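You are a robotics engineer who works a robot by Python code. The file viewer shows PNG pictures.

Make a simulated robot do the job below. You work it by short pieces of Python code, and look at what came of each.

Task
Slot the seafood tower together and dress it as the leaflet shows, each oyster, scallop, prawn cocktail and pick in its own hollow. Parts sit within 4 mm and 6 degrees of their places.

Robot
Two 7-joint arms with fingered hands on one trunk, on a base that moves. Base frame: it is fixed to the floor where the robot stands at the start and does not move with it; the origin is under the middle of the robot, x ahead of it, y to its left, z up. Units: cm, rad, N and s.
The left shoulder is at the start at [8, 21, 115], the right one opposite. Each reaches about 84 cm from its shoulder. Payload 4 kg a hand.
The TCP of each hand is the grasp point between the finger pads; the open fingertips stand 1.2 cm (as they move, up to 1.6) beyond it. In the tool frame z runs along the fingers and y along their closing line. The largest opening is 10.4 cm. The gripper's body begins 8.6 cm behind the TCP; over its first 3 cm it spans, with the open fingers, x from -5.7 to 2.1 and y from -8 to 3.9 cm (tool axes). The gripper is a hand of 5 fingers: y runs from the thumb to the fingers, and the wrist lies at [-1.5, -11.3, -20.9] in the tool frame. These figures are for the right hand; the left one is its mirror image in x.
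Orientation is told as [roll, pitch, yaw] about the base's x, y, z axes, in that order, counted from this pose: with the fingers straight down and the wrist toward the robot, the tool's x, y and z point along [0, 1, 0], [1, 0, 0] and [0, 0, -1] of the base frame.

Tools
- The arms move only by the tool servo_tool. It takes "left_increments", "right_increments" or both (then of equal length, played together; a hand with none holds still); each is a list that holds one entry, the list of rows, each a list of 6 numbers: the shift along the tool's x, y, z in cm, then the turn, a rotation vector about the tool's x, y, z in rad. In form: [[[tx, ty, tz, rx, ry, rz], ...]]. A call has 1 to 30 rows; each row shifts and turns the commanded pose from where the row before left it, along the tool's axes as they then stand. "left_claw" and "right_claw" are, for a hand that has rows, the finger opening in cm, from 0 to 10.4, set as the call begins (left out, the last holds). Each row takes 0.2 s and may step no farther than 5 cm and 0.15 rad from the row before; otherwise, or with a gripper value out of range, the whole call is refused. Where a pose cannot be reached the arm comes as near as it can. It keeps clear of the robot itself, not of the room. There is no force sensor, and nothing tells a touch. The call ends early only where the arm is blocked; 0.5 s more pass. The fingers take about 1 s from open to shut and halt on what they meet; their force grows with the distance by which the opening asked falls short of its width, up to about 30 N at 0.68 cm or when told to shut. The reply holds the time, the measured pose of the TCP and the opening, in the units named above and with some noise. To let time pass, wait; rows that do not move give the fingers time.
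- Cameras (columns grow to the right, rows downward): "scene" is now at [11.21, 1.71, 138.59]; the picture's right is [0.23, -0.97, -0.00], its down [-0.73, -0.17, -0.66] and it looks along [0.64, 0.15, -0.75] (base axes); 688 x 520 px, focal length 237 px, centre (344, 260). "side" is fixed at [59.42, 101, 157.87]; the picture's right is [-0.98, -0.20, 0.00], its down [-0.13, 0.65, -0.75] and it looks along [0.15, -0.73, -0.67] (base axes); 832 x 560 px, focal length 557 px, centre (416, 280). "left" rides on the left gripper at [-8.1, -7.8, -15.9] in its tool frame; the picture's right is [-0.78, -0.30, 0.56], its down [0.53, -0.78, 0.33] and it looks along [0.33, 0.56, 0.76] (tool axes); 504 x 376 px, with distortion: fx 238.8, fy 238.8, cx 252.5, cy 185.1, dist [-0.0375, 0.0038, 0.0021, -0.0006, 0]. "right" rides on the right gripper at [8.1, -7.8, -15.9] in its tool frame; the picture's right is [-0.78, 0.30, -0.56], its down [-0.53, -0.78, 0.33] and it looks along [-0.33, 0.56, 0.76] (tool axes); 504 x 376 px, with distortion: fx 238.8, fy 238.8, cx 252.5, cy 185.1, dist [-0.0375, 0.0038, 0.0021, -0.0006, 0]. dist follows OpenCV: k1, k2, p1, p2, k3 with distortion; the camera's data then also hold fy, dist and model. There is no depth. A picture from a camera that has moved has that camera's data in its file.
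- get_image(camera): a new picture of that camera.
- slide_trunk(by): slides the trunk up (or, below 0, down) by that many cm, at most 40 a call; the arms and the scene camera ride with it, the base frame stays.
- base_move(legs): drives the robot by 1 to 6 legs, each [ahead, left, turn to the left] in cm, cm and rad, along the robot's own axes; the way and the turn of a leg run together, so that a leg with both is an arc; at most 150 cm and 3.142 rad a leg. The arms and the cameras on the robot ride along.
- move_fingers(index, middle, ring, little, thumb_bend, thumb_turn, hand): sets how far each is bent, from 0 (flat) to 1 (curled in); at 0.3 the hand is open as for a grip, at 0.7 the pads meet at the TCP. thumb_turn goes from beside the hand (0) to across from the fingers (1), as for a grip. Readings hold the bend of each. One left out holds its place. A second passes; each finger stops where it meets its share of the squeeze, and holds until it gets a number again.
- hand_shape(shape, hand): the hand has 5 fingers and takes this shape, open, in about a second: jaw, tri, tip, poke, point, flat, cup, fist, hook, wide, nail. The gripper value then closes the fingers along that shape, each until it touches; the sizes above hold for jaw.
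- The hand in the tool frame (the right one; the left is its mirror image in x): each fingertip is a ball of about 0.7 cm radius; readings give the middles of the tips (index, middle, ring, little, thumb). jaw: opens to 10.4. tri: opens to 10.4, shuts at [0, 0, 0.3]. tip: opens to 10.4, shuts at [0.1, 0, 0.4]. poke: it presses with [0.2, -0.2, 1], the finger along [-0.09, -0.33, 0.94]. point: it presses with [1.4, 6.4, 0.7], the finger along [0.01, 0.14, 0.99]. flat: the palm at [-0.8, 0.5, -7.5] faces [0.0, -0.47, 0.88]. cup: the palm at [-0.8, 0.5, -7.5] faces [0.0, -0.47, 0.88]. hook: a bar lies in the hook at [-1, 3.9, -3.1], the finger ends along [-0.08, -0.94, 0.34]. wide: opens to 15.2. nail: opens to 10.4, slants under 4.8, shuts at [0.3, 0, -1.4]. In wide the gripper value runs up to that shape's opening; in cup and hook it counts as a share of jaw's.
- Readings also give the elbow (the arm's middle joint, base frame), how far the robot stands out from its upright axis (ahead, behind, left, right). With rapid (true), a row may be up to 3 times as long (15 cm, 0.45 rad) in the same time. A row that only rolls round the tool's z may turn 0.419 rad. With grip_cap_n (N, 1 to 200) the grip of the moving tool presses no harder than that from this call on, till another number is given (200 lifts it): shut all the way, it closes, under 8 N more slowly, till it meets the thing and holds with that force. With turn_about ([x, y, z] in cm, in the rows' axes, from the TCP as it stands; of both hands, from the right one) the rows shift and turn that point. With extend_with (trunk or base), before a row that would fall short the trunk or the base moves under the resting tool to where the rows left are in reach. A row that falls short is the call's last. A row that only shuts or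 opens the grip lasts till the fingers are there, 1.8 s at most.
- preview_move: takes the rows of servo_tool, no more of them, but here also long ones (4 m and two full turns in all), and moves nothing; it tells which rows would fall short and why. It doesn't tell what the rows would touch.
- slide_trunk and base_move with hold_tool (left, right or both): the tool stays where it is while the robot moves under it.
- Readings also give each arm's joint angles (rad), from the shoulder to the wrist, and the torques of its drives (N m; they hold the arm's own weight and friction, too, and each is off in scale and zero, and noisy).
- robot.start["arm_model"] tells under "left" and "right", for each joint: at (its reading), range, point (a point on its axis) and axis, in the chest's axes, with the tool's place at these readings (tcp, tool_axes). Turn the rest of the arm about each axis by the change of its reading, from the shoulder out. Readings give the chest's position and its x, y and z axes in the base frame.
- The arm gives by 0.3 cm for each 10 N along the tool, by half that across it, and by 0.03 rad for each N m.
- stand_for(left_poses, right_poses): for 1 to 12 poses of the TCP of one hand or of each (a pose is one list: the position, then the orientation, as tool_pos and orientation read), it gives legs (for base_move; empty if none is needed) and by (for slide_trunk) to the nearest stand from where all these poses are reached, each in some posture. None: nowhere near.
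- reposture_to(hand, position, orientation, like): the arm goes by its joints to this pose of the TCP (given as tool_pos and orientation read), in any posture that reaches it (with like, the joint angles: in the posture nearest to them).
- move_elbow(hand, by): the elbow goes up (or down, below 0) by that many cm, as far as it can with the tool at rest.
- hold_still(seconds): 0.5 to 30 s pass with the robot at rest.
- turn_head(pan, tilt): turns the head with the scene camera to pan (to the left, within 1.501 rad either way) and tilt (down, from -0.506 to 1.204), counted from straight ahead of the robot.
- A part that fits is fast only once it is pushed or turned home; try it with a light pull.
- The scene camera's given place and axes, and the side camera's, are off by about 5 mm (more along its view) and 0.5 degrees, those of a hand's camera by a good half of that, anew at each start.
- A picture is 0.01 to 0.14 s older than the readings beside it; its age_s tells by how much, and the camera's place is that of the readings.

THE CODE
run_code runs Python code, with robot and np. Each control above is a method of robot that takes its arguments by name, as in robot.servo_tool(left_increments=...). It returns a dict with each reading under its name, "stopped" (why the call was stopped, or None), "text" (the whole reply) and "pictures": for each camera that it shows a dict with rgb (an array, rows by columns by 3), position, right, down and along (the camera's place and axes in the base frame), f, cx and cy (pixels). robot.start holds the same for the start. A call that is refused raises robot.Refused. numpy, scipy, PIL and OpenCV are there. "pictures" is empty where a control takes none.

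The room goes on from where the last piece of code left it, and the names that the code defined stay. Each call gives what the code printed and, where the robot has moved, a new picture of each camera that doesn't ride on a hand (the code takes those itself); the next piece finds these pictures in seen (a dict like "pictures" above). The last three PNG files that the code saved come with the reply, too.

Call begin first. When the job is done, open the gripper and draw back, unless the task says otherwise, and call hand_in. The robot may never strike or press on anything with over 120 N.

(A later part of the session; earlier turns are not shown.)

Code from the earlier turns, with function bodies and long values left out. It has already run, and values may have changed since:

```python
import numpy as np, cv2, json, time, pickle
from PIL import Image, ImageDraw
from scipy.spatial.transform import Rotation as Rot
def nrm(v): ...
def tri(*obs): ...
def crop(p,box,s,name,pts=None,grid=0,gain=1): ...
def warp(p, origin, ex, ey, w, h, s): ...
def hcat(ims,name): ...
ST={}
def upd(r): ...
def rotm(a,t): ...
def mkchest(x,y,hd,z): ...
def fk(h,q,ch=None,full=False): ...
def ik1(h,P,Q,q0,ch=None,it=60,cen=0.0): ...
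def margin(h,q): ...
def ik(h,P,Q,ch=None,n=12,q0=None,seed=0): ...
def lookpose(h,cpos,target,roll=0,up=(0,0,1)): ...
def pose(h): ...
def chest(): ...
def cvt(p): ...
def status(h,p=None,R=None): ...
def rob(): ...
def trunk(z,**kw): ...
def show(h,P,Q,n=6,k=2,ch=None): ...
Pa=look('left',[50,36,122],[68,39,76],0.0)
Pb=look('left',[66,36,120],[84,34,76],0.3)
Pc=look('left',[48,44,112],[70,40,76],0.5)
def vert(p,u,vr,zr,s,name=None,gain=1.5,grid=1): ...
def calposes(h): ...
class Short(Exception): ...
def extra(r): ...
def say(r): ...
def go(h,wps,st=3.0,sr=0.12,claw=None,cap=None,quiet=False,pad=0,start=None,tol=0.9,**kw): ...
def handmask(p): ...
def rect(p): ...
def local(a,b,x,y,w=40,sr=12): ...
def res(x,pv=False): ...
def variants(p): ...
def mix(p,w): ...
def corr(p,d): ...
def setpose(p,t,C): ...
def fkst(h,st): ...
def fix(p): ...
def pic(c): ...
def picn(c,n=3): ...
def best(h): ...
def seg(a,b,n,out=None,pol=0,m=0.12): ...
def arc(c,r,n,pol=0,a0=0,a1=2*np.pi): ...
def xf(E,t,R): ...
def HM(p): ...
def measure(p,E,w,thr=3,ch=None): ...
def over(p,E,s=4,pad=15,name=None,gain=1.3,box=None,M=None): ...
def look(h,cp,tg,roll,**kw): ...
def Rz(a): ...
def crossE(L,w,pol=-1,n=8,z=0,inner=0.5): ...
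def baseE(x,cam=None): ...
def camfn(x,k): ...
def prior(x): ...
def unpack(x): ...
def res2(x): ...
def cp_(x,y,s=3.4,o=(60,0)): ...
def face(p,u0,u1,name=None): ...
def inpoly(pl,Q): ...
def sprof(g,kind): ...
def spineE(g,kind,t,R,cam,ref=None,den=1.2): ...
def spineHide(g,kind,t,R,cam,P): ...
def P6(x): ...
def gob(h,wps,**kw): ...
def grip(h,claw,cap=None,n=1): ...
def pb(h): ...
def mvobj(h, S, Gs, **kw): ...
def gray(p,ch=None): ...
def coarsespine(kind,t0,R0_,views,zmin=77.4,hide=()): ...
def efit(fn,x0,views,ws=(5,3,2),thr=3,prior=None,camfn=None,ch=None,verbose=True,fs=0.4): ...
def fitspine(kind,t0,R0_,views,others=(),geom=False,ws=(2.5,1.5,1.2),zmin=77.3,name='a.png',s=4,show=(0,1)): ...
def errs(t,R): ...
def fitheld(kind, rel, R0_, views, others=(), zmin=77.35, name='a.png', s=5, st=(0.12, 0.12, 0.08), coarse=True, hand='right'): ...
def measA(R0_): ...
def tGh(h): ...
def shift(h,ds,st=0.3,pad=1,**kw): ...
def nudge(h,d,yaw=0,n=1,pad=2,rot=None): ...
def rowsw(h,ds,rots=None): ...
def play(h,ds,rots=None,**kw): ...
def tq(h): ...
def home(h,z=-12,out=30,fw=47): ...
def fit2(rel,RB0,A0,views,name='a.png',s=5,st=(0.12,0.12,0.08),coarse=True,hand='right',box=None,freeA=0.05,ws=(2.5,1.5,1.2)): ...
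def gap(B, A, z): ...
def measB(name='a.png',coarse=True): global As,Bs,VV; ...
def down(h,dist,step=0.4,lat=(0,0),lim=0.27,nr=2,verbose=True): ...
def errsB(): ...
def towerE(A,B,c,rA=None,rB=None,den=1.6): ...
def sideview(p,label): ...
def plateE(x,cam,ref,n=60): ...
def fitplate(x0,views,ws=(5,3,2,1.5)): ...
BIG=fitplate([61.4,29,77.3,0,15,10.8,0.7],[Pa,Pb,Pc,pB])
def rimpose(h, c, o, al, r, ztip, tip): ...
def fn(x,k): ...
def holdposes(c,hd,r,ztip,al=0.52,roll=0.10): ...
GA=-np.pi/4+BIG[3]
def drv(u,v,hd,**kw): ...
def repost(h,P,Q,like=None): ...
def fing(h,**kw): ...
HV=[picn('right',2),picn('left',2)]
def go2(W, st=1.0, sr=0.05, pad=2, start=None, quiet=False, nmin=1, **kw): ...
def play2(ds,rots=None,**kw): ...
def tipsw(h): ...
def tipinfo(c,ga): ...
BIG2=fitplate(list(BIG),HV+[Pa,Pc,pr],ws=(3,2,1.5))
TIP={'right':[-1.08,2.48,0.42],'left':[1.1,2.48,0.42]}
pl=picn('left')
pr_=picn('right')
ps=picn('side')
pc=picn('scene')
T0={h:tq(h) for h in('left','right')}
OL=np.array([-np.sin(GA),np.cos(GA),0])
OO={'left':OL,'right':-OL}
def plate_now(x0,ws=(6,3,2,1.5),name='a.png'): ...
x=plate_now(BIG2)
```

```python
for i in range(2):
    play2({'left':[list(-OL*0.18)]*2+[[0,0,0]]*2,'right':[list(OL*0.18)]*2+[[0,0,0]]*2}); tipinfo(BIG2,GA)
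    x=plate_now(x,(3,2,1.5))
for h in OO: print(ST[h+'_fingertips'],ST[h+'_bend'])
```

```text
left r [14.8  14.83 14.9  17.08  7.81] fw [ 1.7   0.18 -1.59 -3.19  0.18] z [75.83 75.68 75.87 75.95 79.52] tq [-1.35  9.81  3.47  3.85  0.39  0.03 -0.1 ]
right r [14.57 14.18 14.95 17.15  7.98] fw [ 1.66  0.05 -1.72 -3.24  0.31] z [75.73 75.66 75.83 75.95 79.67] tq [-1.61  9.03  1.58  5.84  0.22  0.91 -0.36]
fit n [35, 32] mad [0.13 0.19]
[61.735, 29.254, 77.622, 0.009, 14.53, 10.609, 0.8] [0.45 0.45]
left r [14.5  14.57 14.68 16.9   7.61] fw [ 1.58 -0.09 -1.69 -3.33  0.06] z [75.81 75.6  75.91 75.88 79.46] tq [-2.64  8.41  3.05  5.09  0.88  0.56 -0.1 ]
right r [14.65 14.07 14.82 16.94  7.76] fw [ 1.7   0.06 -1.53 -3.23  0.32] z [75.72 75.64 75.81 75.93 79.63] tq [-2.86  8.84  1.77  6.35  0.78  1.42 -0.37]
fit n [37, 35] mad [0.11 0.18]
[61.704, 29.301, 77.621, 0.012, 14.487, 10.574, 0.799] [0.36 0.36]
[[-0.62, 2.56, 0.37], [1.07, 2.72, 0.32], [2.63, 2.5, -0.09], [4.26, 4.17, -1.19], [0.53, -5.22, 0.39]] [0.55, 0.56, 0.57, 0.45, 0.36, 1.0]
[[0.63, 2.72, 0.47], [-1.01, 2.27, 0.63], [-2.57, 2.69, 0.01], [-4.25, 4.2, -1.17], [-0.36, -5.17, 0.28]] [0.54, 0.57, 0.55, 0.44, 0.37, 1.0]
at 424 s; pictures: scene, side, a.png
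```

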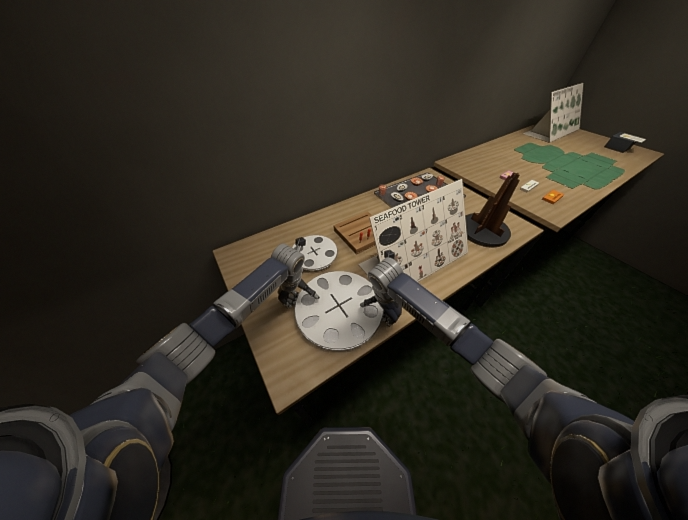

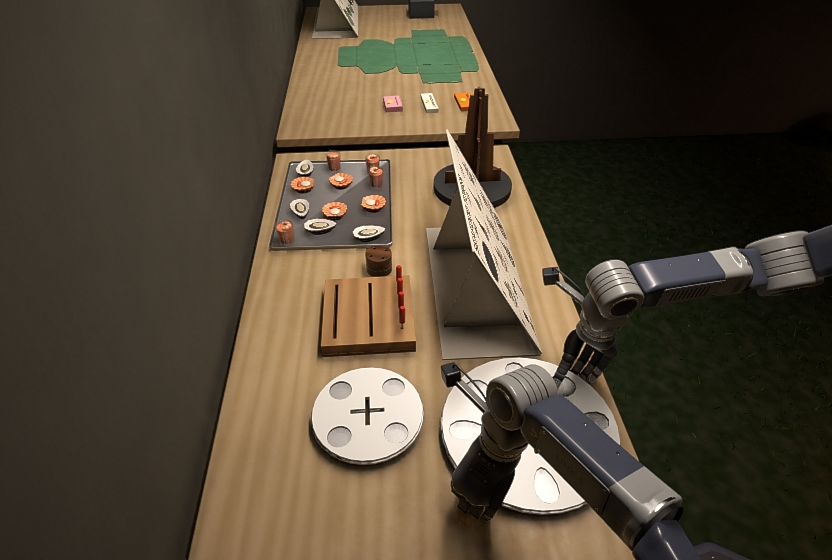

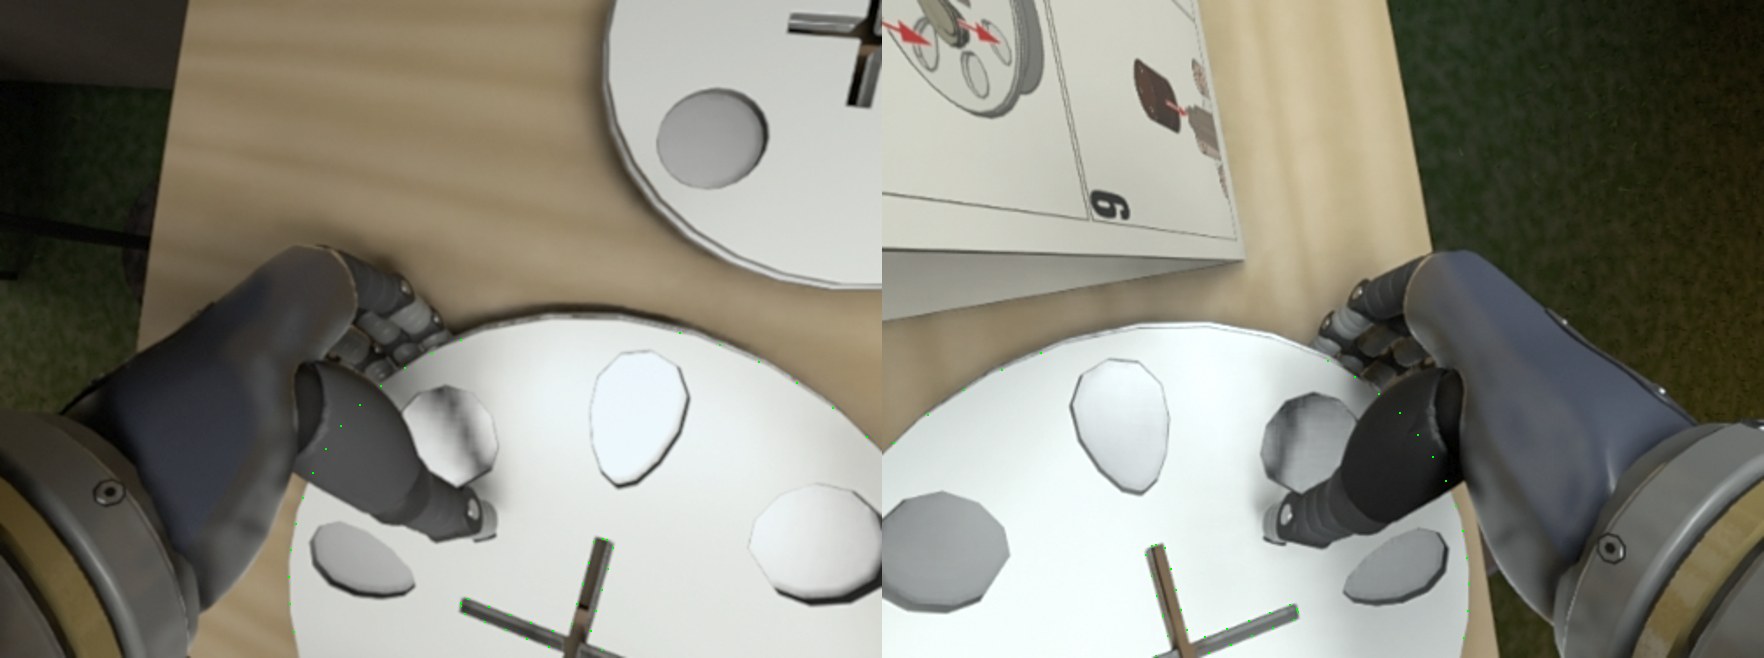

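```python
for i in range(2):
    play2({'left':[list(-OL*0.12+[0,0,0.12])]*2+[[0,0,0]]*2,'right':[list(OL*0.12+[0,0,0.12])]*2+[[0,0,0]]*2}); tipinfo(BIG2,GA)
    x=plate_now(x,(3,2,1.5))
for h in OO: print(ST[h+'_fingertips'],ST[h+'_bend'])
```

```text
left r [14.2  14.05 14.32 16.72  7.35] fw [ 1.83 -0.16 -1.72 -3.26  0.09] z [75.94 75.7  76.04 75.98 79.57] tq [-2.53 10.81  4.13  5.9   0.75  0.83 -0.09]
right r [14.33 13.5  14.55 16.57  7.4 ] fw [ 1.73  0.15 -1.53 -3.2   0.36] z [75.78 75.76 75.93 76.1  79.82] tq [-3.06 10.31  2.76  7.    0.65  1.12 -0.42]
fit n [36, 35] mad [0.11 0.25]
[61.76, 29.342, 77.881, 0.013, 14.434, 10.463, 0.794] [0.38 0.38]
left r [14.18 13.94 14.17 16.61  7.23] fw [ 1.63 -0.24 -1.85 -3.36 -0.02] z [75.99 75.88 76.31 76.05 79.68] tq [-2.45 11.45  4.46  6.64  0.61  0.67 -0.13]
right r [14.01 13.33 14.1  16.26  7.09] fw [ 1.68  0.02 -1.73 -3.25  0.3 ] z [75.81 75.65 76.1  76.12 79.86] tq [-2.41 10.73  2.64  8.16  0.28  1.12 -0.31]
fit n [39, 37] mad [0.09 0.23]
[61.774, 29.512, 78.013, 0.023, 14.482, 10.524, 0.798] [0.19 0.32]
[[-0.76, 2.63, 0.31], [1.11, 2.47, 0.32], [2.67, 2.28, -0.24], [4.2, 4.26, -1.24], [0.53, -5.22, 0.39]] [0.56, 0.57, 0.59, 0.45, 0.36, 1.0]
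[[0.62, 2.82, 0.53], [-1.05, 2.32, 0.81], [-2.75, 2.59, -0.06], [-4.25, 4.2, -1.17], [-0.36, -5.17, 0.28]] [0.53, 0.55, 0.56, 0.44, 0.37, 1.0]
at 427 s; pictures: scene, side, a.png
```

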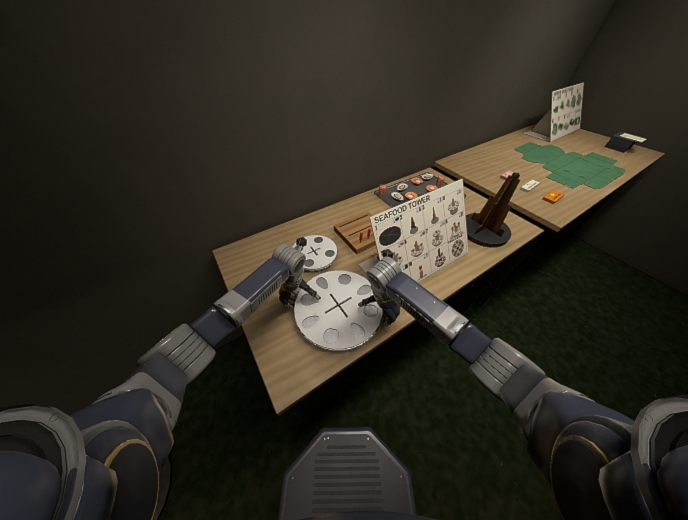

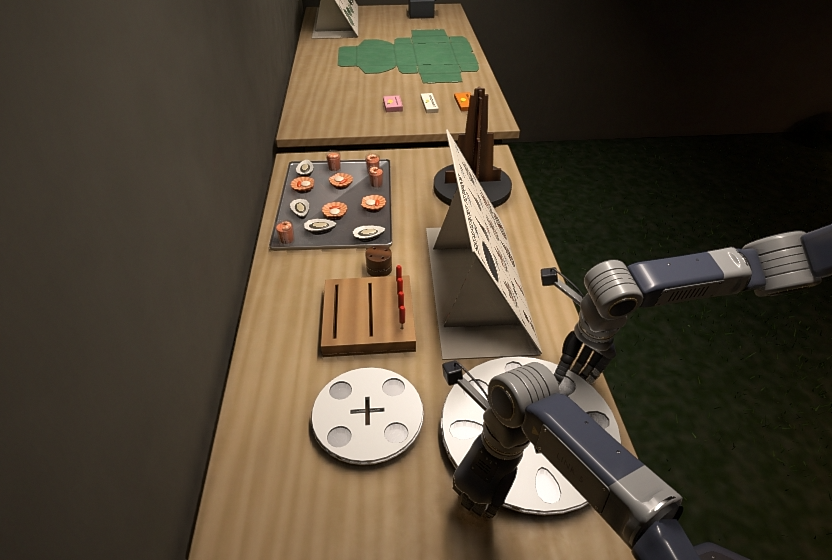

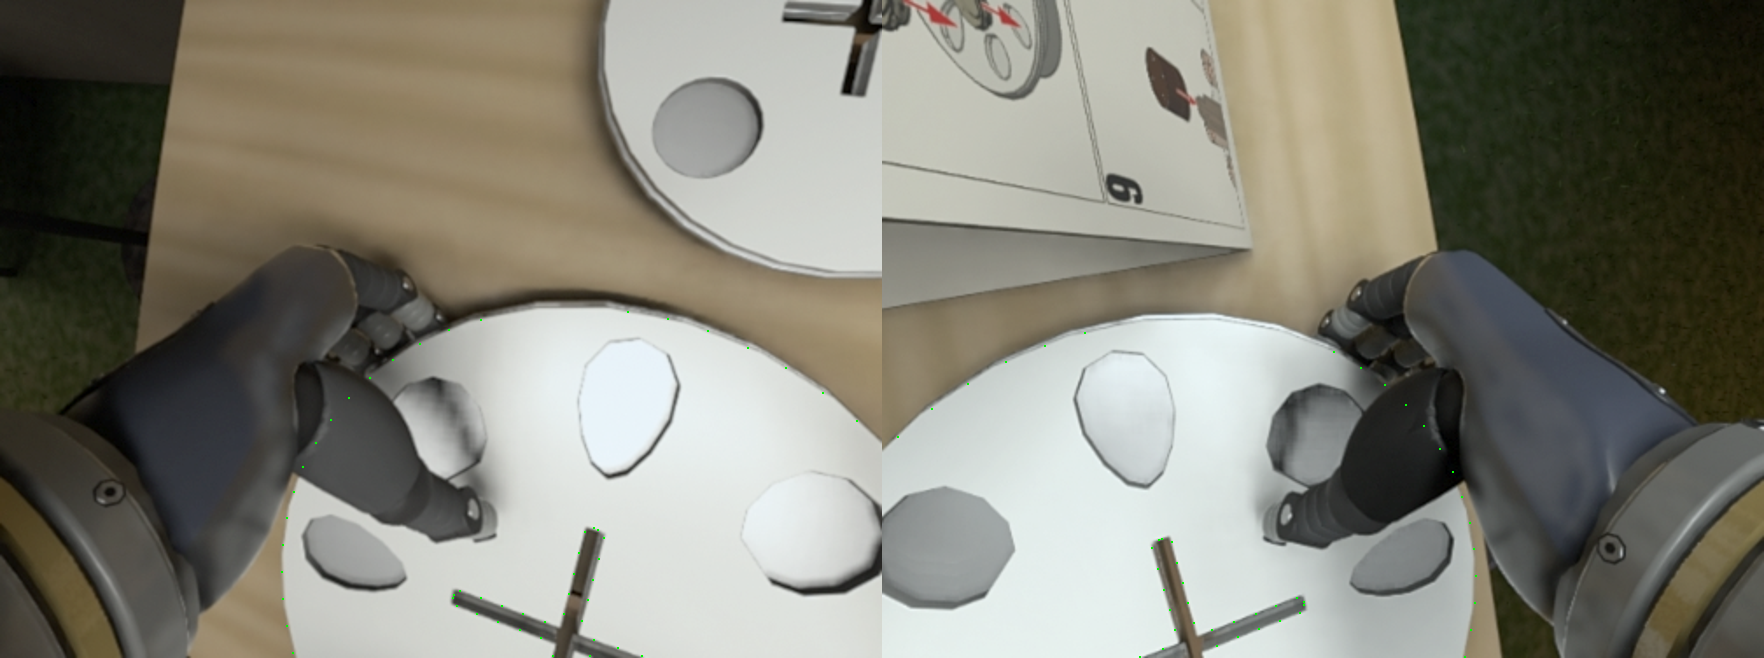

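```python
play2({h:[[0,0,0.25]]*6+[[0,0,0]]*3 for h in OO}); tipinfo(x,GA)
x[2]+=1.4
x=plate_now(x,(6,4,3,2,1.5))
for h in OO: print(ST[h+'_fingertips'],ST[h+'_bend'])
def force(h,T0,pt=None):
    q=np.array(ST[h+'_joint angles']); P,Q,pts,axs=fk(h,q,None,True); pt=P if pt is None else pt
    J=np.cross(axs,pt-pts)/100; return np.linalg.lstsq(J,tq(h)-T0,rcond=None)[0]
for h in OO: print(h,'force by hand',force(h,T0[h],tipsw(h)[1]))
Image.fromarray(picn('side')['rgb']).crop((380,280,700,560)).resize((1280,1120),Image.LANCZOS).save('b.png')
```

```text
left r [13.6  13.54 13.88 16.17  6.83] fw [ 1.87 -0.08 -1.75 -3.31  0.07] z [77.74 77.38 77.47 77.58 81.22] tq [-2.26 11.9   4.6   6.23  0.45  0.57 -0.1 ]
right r [14.23 13.62 14.36 16.55  7.38] fw [ 1.74  0.09 -1.43 -3.17  0.35] z [77.14 77.06 77.43 77.53 81.27] tq [-2.38 12.31  3.13  7.8   0.13  0.95 -0.27]
fit n [32, 30] mad [0.36 0.31]
[61.709, 29.318, 79.42, 0.015, 14.603, 9.765, 0.821] [0.33 0.32]
[[-0.94, 2.35, 0.24], [1.03, 2.5, 0.35], [2.69, 2.57, 0.02], [4.23, 4.23, -1.23], [0.53, -5.22, 0.39]] [0.59, 0.56, 0.56, 0.45, 0.36, 1.0]
[[0.6, 2.79, 0.63], [-1.05, 2.32, 0.81], [-2.52, 2.64, 0.03], [-4.25, 4.2, -1.17], [-0.36, -5.17, 0.28]] [0.53, 0.56, 0.55, 0.44, 0.37, 1.0]
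left force by hand [-3.52 -3.55  4.1 ]
right force by hand [4.07 2.82 6.94]
at 429 s; pictures: scene, side, a.png, b.png
```

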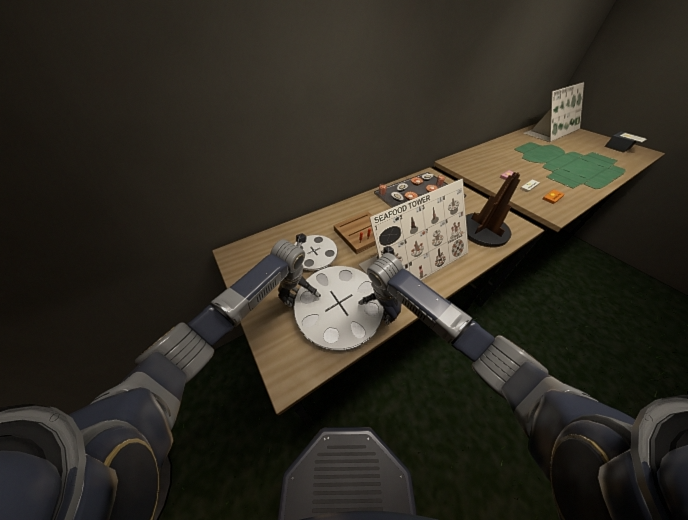

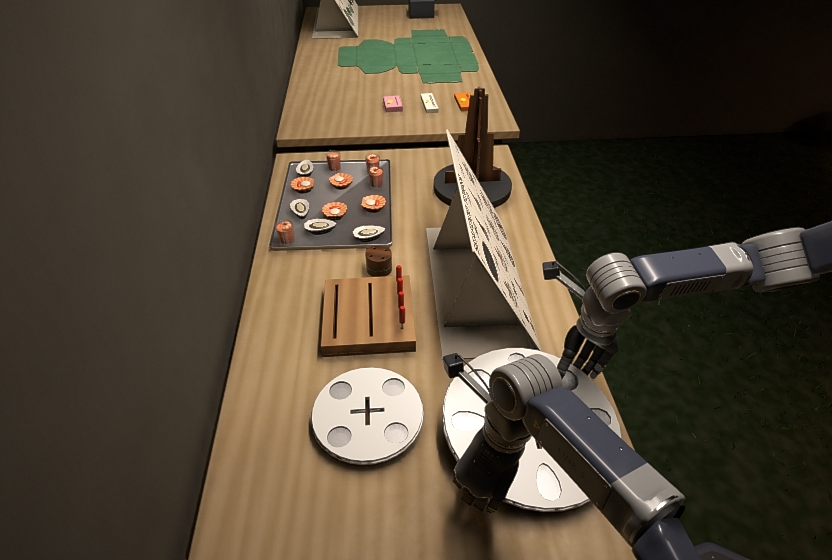

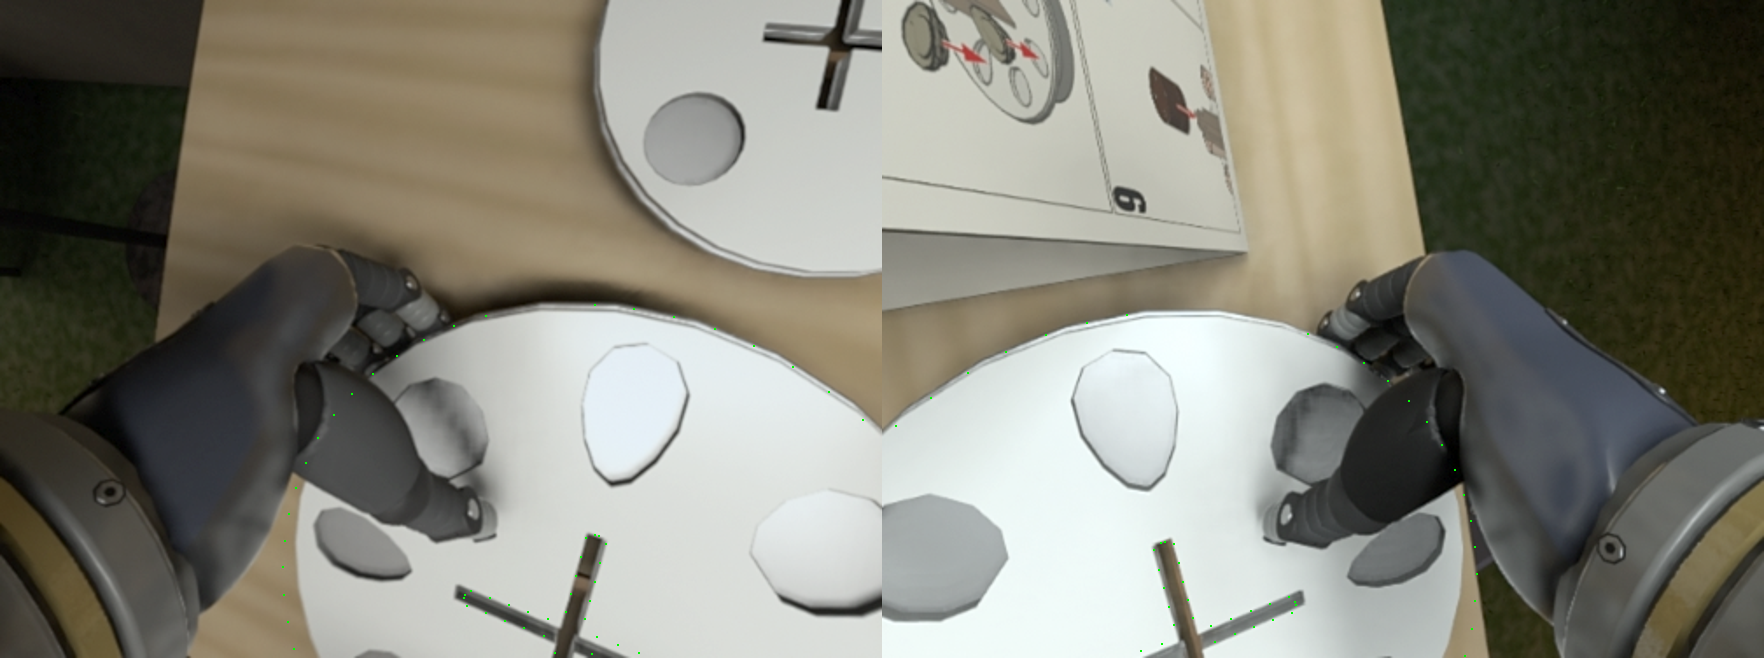

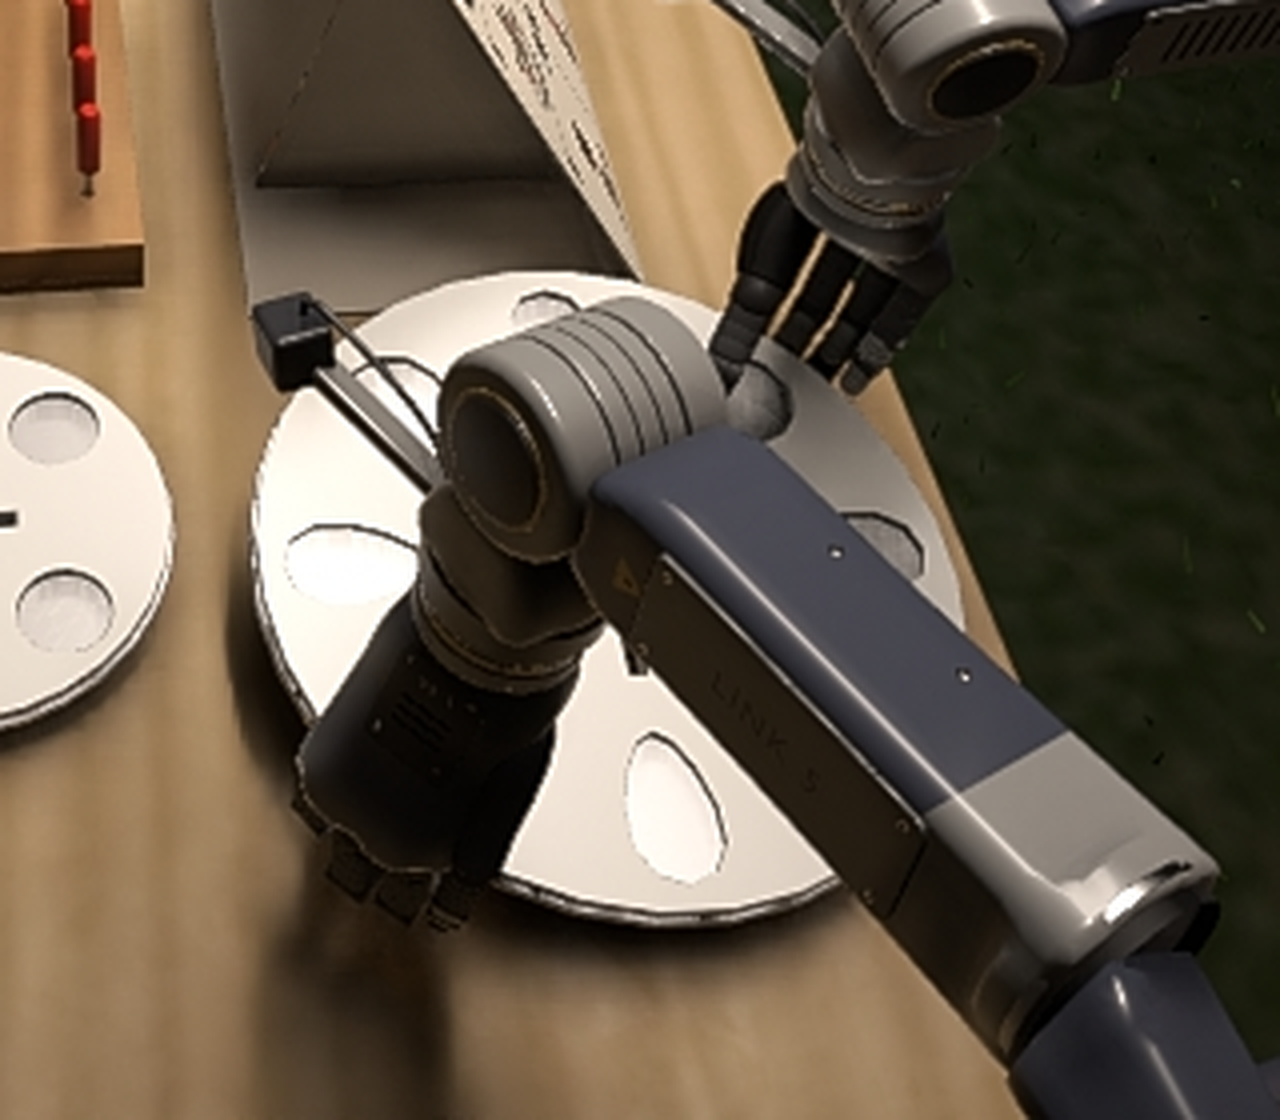

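```python
print(len(HV),[ (p['cam'],p['position']) for p in HV]); print([(p['cam'],p['position']) for p in (Pa,Pb,Pc) ] if isinstance(Pa,dict) else type(Pa))
def ptop(p,c,yaw,half,s,z=None,R=None,gain=1):
    R=Rz(yaw) if R is None else R
    a=warp(p,np.array(c)+R@[half,half,0],R@[0,-1,0],R@[-1,0,0],2*half,2*half,s)
    if gain!=1: a=(255*(a/255.)**(1/gain)).astype(np.uint8)
    return Image.fromarray(a)
hcat([ptop(p,BIG[:3],BIG[3],15.5,28) for p in HV[:2]],'a.png')
hcat([ptop(p,BIG2[:3],BIG2[3],15.5,28) for p in (pl,pr_)],'b.png')
```

```text
2 [('right', array([ 55.44,  12.4 , 102.36])), ('left', array([ 78.31,  35.73, 102.13]))]
[('left', array([ 49.63,  35.68, 122.19])), ('left', array([ 66.03,  35.8 , 120.18])), ('left', array([ 47.48,  43.63, 112.34]))]
at 429 s; pictures: a.png, b.png
```

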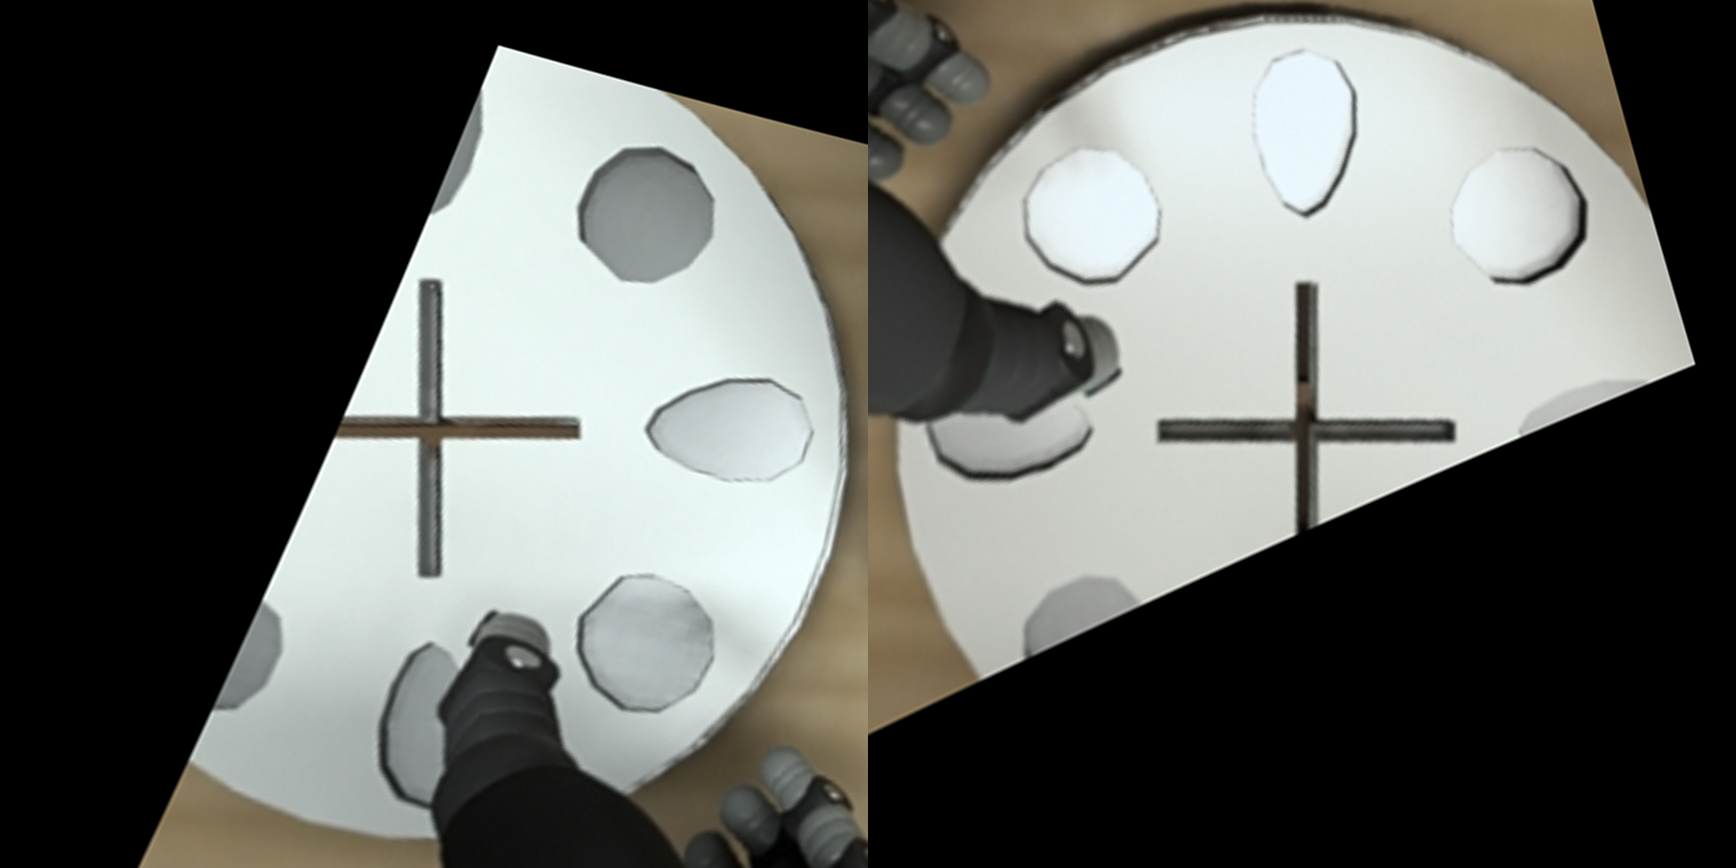

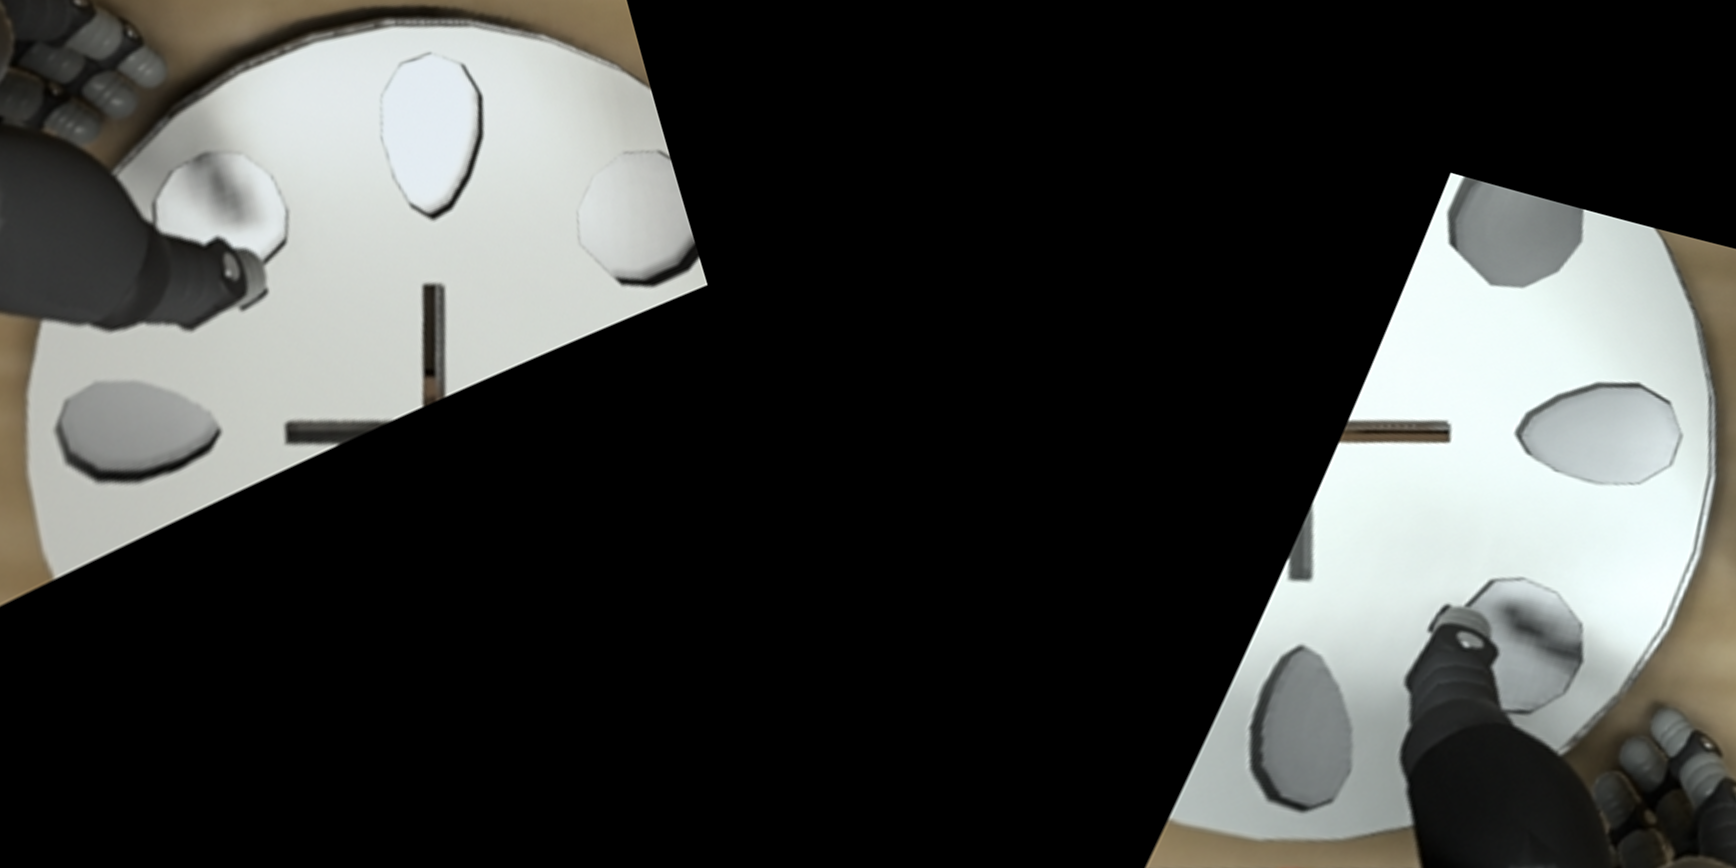

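```python
OYH=np.array([[7.68,0],[8.25,.85],[9.46,1.5],[10.9,1.82],[12.25,1.78],[13.3,1.1],[13.68,0]])
SCH=np.array([[8.48,0],[8.64,1.11],[9.37,1.89],[10.5,2.17],[11.92,2.22],[13.05,1.24],[13.43,0]])
def fullpoly(H): return np.vstack([H,H[-2:0:-1]*[1,-1]])
def polyE(V,n=2,pol=-1,z=0,m=0.3):
    c=V.mean(0); E=[]
    for a,b in zip(V,np.roll(V,-1,0)):
        t=nrm(b-a); o=np.array([-t[1],t[0]]); o*=np.sign(o@(c-a)); E.append(seg([*a,z],[*b,z],n,[*o,0],pol,m))
    return np.vstack(E)
def bigE(oy=None,sc=None,L=10.6,w=0.77,R=14.6):
    oy=OYH if oy is None else oy; sc=SCH if sc is None else sc
    a=polyE(fullpoly(oy)); b=polyE(fullpoly(sc))
    return np.vstack([crossE(L,w,-1,6,inner=0.4)]+[xf(a,0,Rz(k*np.pi/2)) for k in range(4)]+[xf(b,0,Rz(k*np.pi/2+np.pi/4)) for k in range(4)])
views=[HV[0],HV[1],pl,pr_]
for p in views:
    m=np.ones(p['rgb'].shape[:2],np.uint8)
def handmask(p,open_=True):
    m=np.ones(p['rgb'].shape[:2],np.uint8)
    poly=np.array([[245,200],[248,165],[300,138],[345,138],[465,235],[504,235],[504,376],[375,376],[335,285],[290,300],[255,318],[212,316],[212,280],[258,262],[262,230]])
    if p['cam']=='left': poly=np.c_[504-poly[:,0],poly[:,1]]
    cv2.fillPoly(m,[poly],0); return m
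for p in views: p['mask']=handmask(p)
n=len(views); sig=np.tile([.045]*3+[.001]*3,n)
def unpack(x):
    return OYH+np.c_[x[0:7],np.r_[0,x[7:12],0]],SCH+np.c_[x[12:19],np.r_[0,x[19:24],0]],10.6+x[24],0.77+x[25]
def fn(x,k): return xf(bigE(*unpack(x)),BIG[:3]+x[26:29],Rz(BIG[3]+x[29]))
cf=lambda x,k:corr(views[k],x[30+6*k:36+6*k])
xx=efit(fn,np.zeros(30+6*n),views,ws=(3,2,1.5),thr=8,camfn=cf,prior=lambda x:np.r_[x[30:]/sig*0.6,x[:26]*2])
OYH,SCH,SL,SW=unpack(xx); print(OYH.T,SCH.T,SL,SW,BIG[:3]+xx[26:29],BIG[3]+xx[29]); BE=bigE(OYH,SCH,SL,SW)
def fit6(E0,t0,R0_,views,ws=(6,4,2.5,1.5),thr=8,name='a.png',keepfn=None,pri=None,s=1.75,verbose=True):
    n=len(views); sig=np.tile([.045]*3+[.001]*3,n); S=lambda x:(t0+x[:3],Rot.from_rotvec(x[3:6]).as_matrix()@R0_)
    cf=lambda x,k:corr(views[k],x[6+6*k:12+6*k]); keep=[np.ones(len(E0),bool) if keepfn is None else keepfn(xf(E0,t0,R0_),p) for p in views]
    x=efit(lambda x,k:xf(E0,*S(x))[keep[k]],np.zeros(6+6*n),views,ws=ws,thr=thr,camfn=cf,prior=lambda x:np.r_[x[6:]/sig*0.6,x[:6]*(0 if pri is None else pri)],verbose=verbose)
    t,R=S(x)
    if verbose: print('pose',t,'rot',np.round(Rot.from_matrix(R).as_euler('xyz'),4).tolist(),'cam',np.abs(x[6:]/sig).reshape(n,6).max(1))
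    if name: hcat([over(cf(x,k),xf(E0,t,R)[keep[k]],s,box=(0,0,504,376)) for k in range(min(n,2))],name)
    fit6.cams=[cf(x,k) for k in range(n)]
    return t,R
V=plate_now.V
for p in V: p['mask']=handmask(p)
FW=np.array([np.cos(GA),np.sin(GA),0])
PT=fit6(BE,np.array([61.7,29.4,79.3]),rotm(OL,-0.08)@Rz(0.02),V,ws=(8,6,4,2.5,1.5))
def tilt(R,ga): 
    n=R[:,2]; return 'pitch(front up) %.3f roll(left up) %.3f'%(-n@[np.cos(ga),np.sin(ga),0],-n@[-np.sin(ga),np.cos(ga),0])
print(tilt(PT[1],GA))
```

```text
fit n [140, 125, 86, 92] mad [0.19 0.17 0.29 0.21]
[[ 7.56  8.01  9.27 10.7  12.1  13.19 13.6 ]
 [ 0.    0.74  1.43  1.83  1.77  1.12  0.  ]] [[ 8.46  8.47  9.25 10.52 11.95 12.89 13.27]
 [ 0.    1.07  1.93  2.4   2.24  1.31  0.  ]] 10.580762410065244 0.7913177102962609 [61.72 29.25 77.53] 0.011969401558299127
fit n [91, 99] mad [0.26 0.18]
pose [61.59 29.43 79.48] rot [-0.0754, -0.0824, 0.0171] cam [0.56 0.74]
pitch(front up) 0.111 roll(left up) 0.005
at 429 s; pictures: a.png
```

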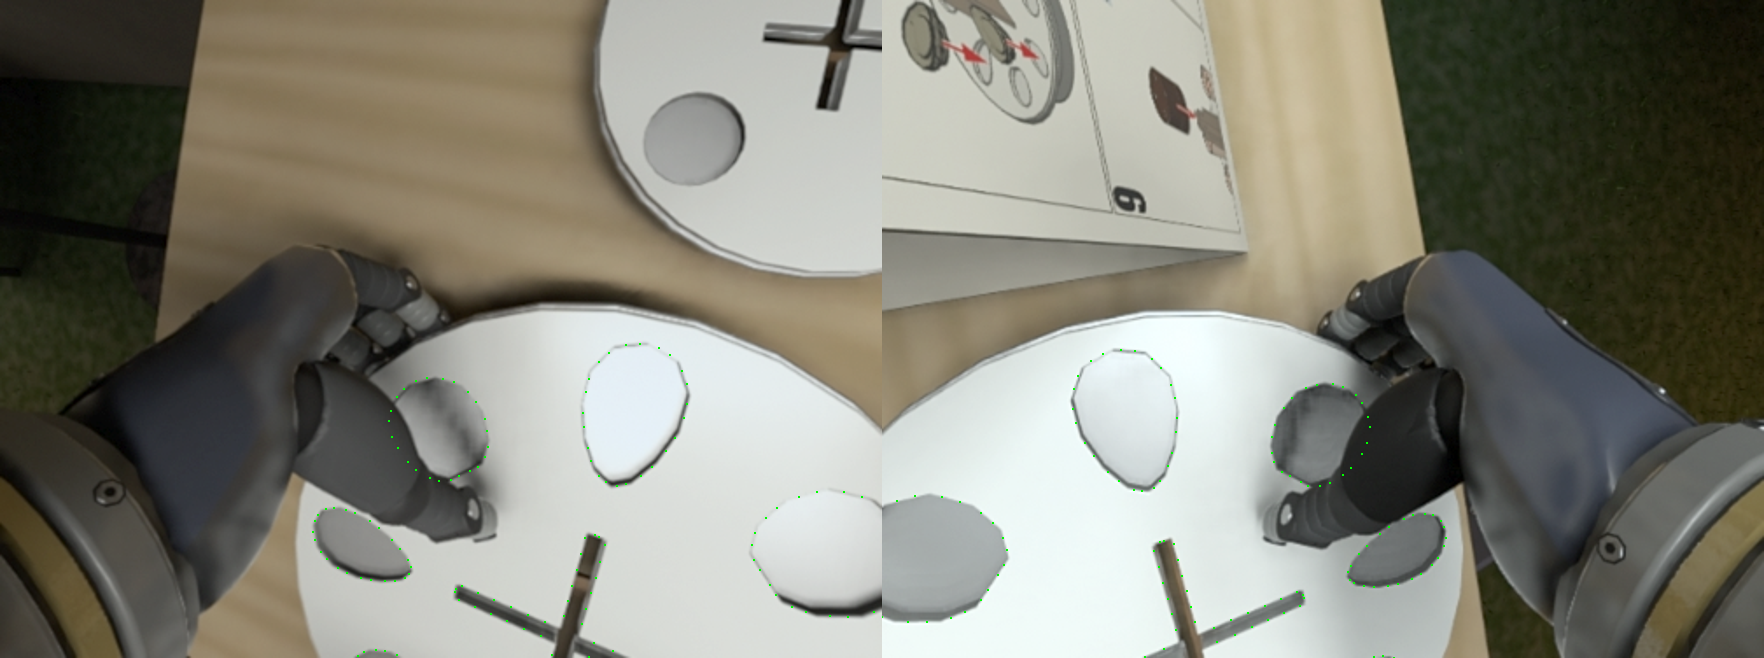

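```python
def mv2(S,Gs,st=1.0,sr=0.04,pad=3,nmin=1,**kw):
    cur={h:best(h) for h in OO}; W=[]
    for G in Gs:
        D=G[1]@S[1].T; W.append({h:(G[0]+D@(cur[h][0]-S[0]),D@cur[h][1]) for h in OO})
    go2(W,st,sr,pad,start=cur,quiet=True,nmin=nmin,**kw)
def plate6(G,E=None,ws=(6,4,2.5,1.5),name='a.png',**kw):
    V=[picn('left',2),picn('right',2)]
    for p in V: p['mask']=handmask(p)
    plate6.V=V
    P=fit6(BE if E is None else E,G[0],G[1],V,ws,name=name,**kw); return P
G=(PT[0]+[0,0,1.0],Rz(0.017))
mv2(PT,[G],nmin=6)
PT=plate6(G); print(tilt(PT[1],GA)); tipinfo(PT[0],GA)
for h in OO: print(h,'force by hand',force(h,T0[h],tipsw(h)[1]),ST[h+'_bend'],ST[h+'_joint angles'])
```

```text
fit n [95, 99] mad [0.24 0.18]
pose [61.56 29.42 80.57] rot [-0.0452, -0.0238, 0.0135] cam [0.92 0.75]
pitch(front up) 0.049 roll(left up) -0.015
left r [13.69 13.64 14.42 16.21  6.95] fw [ 1.86 -0.11 -2.   -3.32  0.46] z [78.34 78.2  78.44 78.78 82.02] tq [-2.07 12.99  4.78  5.66  0.54  0.27 -0.08]
right r [13.89 13.3  14.02 16.26  7.09] fw [ 1.73  0.04 -1.58 -3.19  0.69] z [78.25 78.44 78.8  79.12 82.46] tq [-2.08 13.24  3.33  7.28  0.38  0.73 -0.28]
left force by hand [-2.91 -2.91  5.01] [0.59, 0.56, 0.54, 0.45, 0.36, 1.0] [0.344, 0.92, -1.159, 0.979, 0.707, -1.546, 1.883]
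right force by hand [3.87 1.98 7.79] [0.53, 0.56, 0.56, 0.44, 0.37, 1.0] [0.328, 0.773, -1.114, 1.215, 0.602, -1.712, 2.45]
at 432 s; pictures: scene, side, a.png
```

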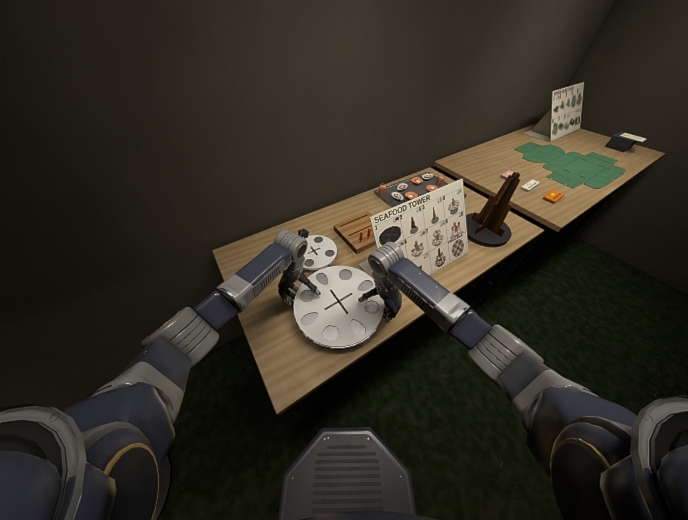

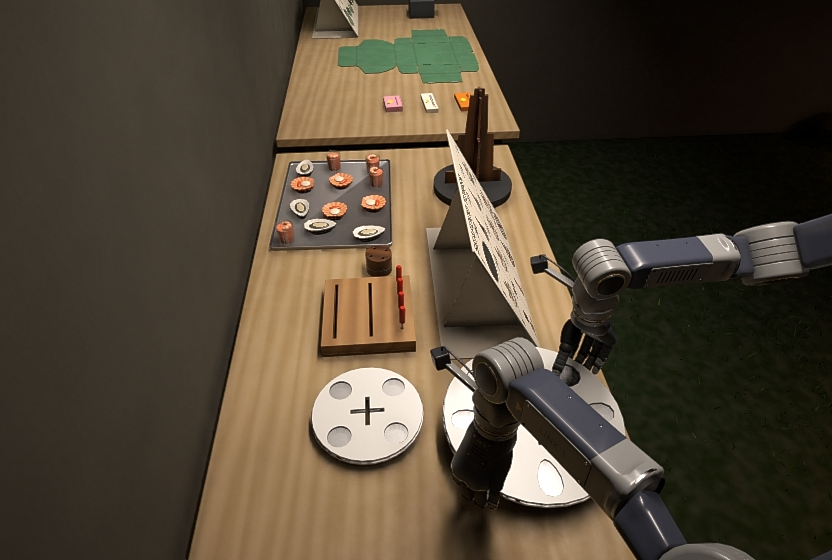

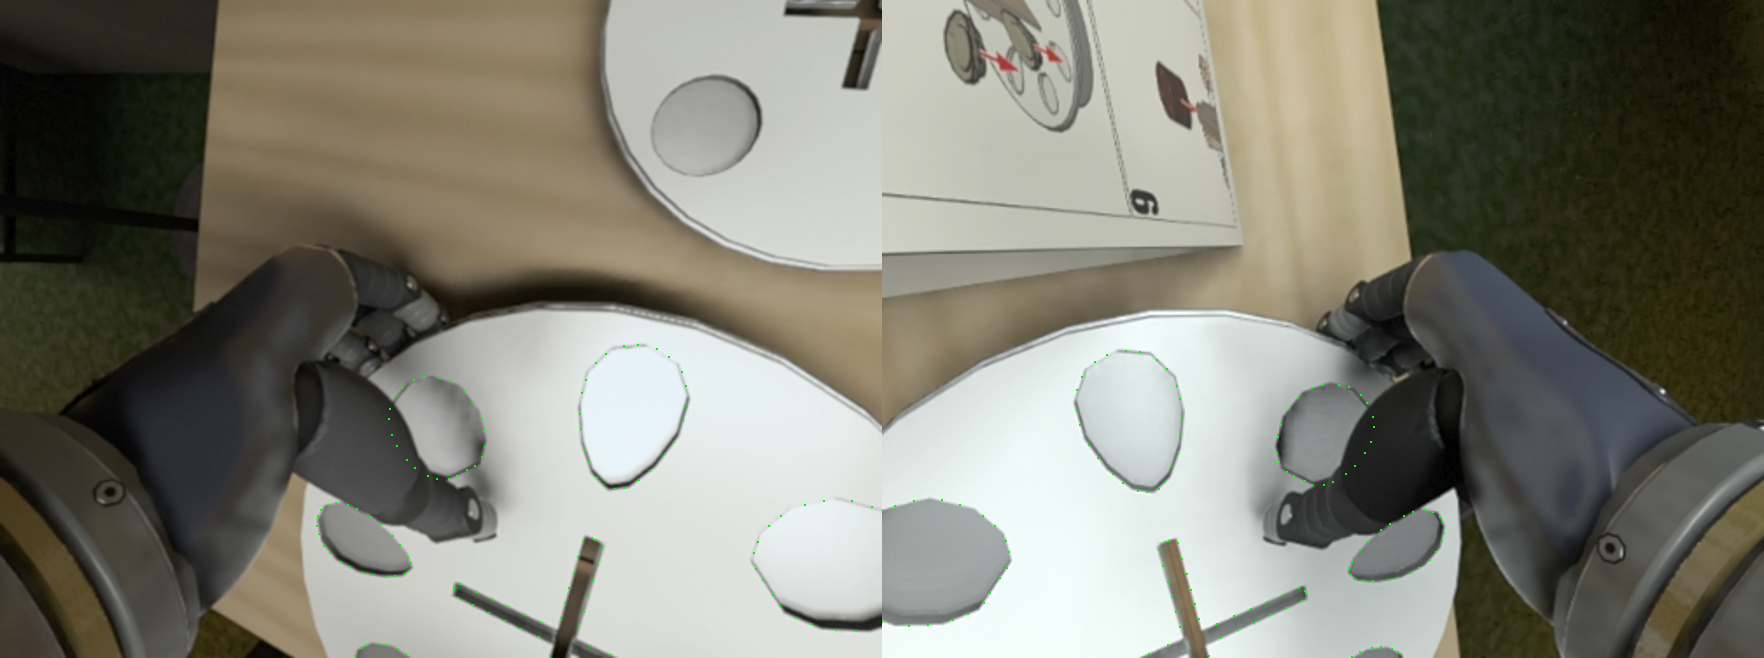

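```python
say(robot.hold_still(seconds=3))
PT=plate6(PT); print(tilt(PT[1],GA)); tipinfo(PT[0],GA)
for h in OO: print(h,'force by hand',force(h,T0[h],tipsw(h)[1]),ST[h+'_bend'],ST[h+'_fingertips'])
p=picn('side',4); crop(p,(430,320,660,530),6,'b.png',gain=1.6)
p=picn('scene',4); crop(p,(260,240,420,370),9,'c.png',gain=1.6)
```

```text
fit n [95, 101] mad [0.22 0.17]
pose [61.48 29.57 80.6 ] rot [-0.0707, -0.0479, 0.0083] cam [0.65 0.73]
pitch(front up) 0.084 roll(left up) -0.017
left r [13.6  13.68 14.44 16.22  7.  ] fw [ 2.04  0.03 -2.01 -3.18  0.61] z [78.64 78.31 78.4  78.89 82.13] tq [-1.8  13.41  4.9   5.42  0.42  0.21 -0.1 ]
right r [13.93 13.32 14.05 16.25  7.14] fw [ 1.89  0.2  -1.72 -3.06  0.85] z [78.24 78.44 78.86 79.06 82.46] tq [-1.76 13.17  3.33  7.19  0.17  0.65 -0.22]
left force by hand [-2.3  -2.5   5.36] [0.59, 0.56, 0.52, 0.45, 0.36, 1.0] [[-0.97, 2.12, 0.15], [1.03, 2.5, 0.35], [3.07, 3.02, -0.01], [4.25, 4.17, -1.22], [0.53, -5.22, 0.39]]
right force by hand [3.49 1.46 7.63] [0.53, 0.56, 0.56, 0.44, 0.37, 1.0] [[0.69, 2.75, 0.6], [-1.0, 2.24, 0.69], [-2.93, 2.57, 0.04], [-4.28, 4.23, -1.12], [-0.36, -5.17, 0.28]]
at 435 s; pictures: scene, side, a.png, b.png, c.png
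```

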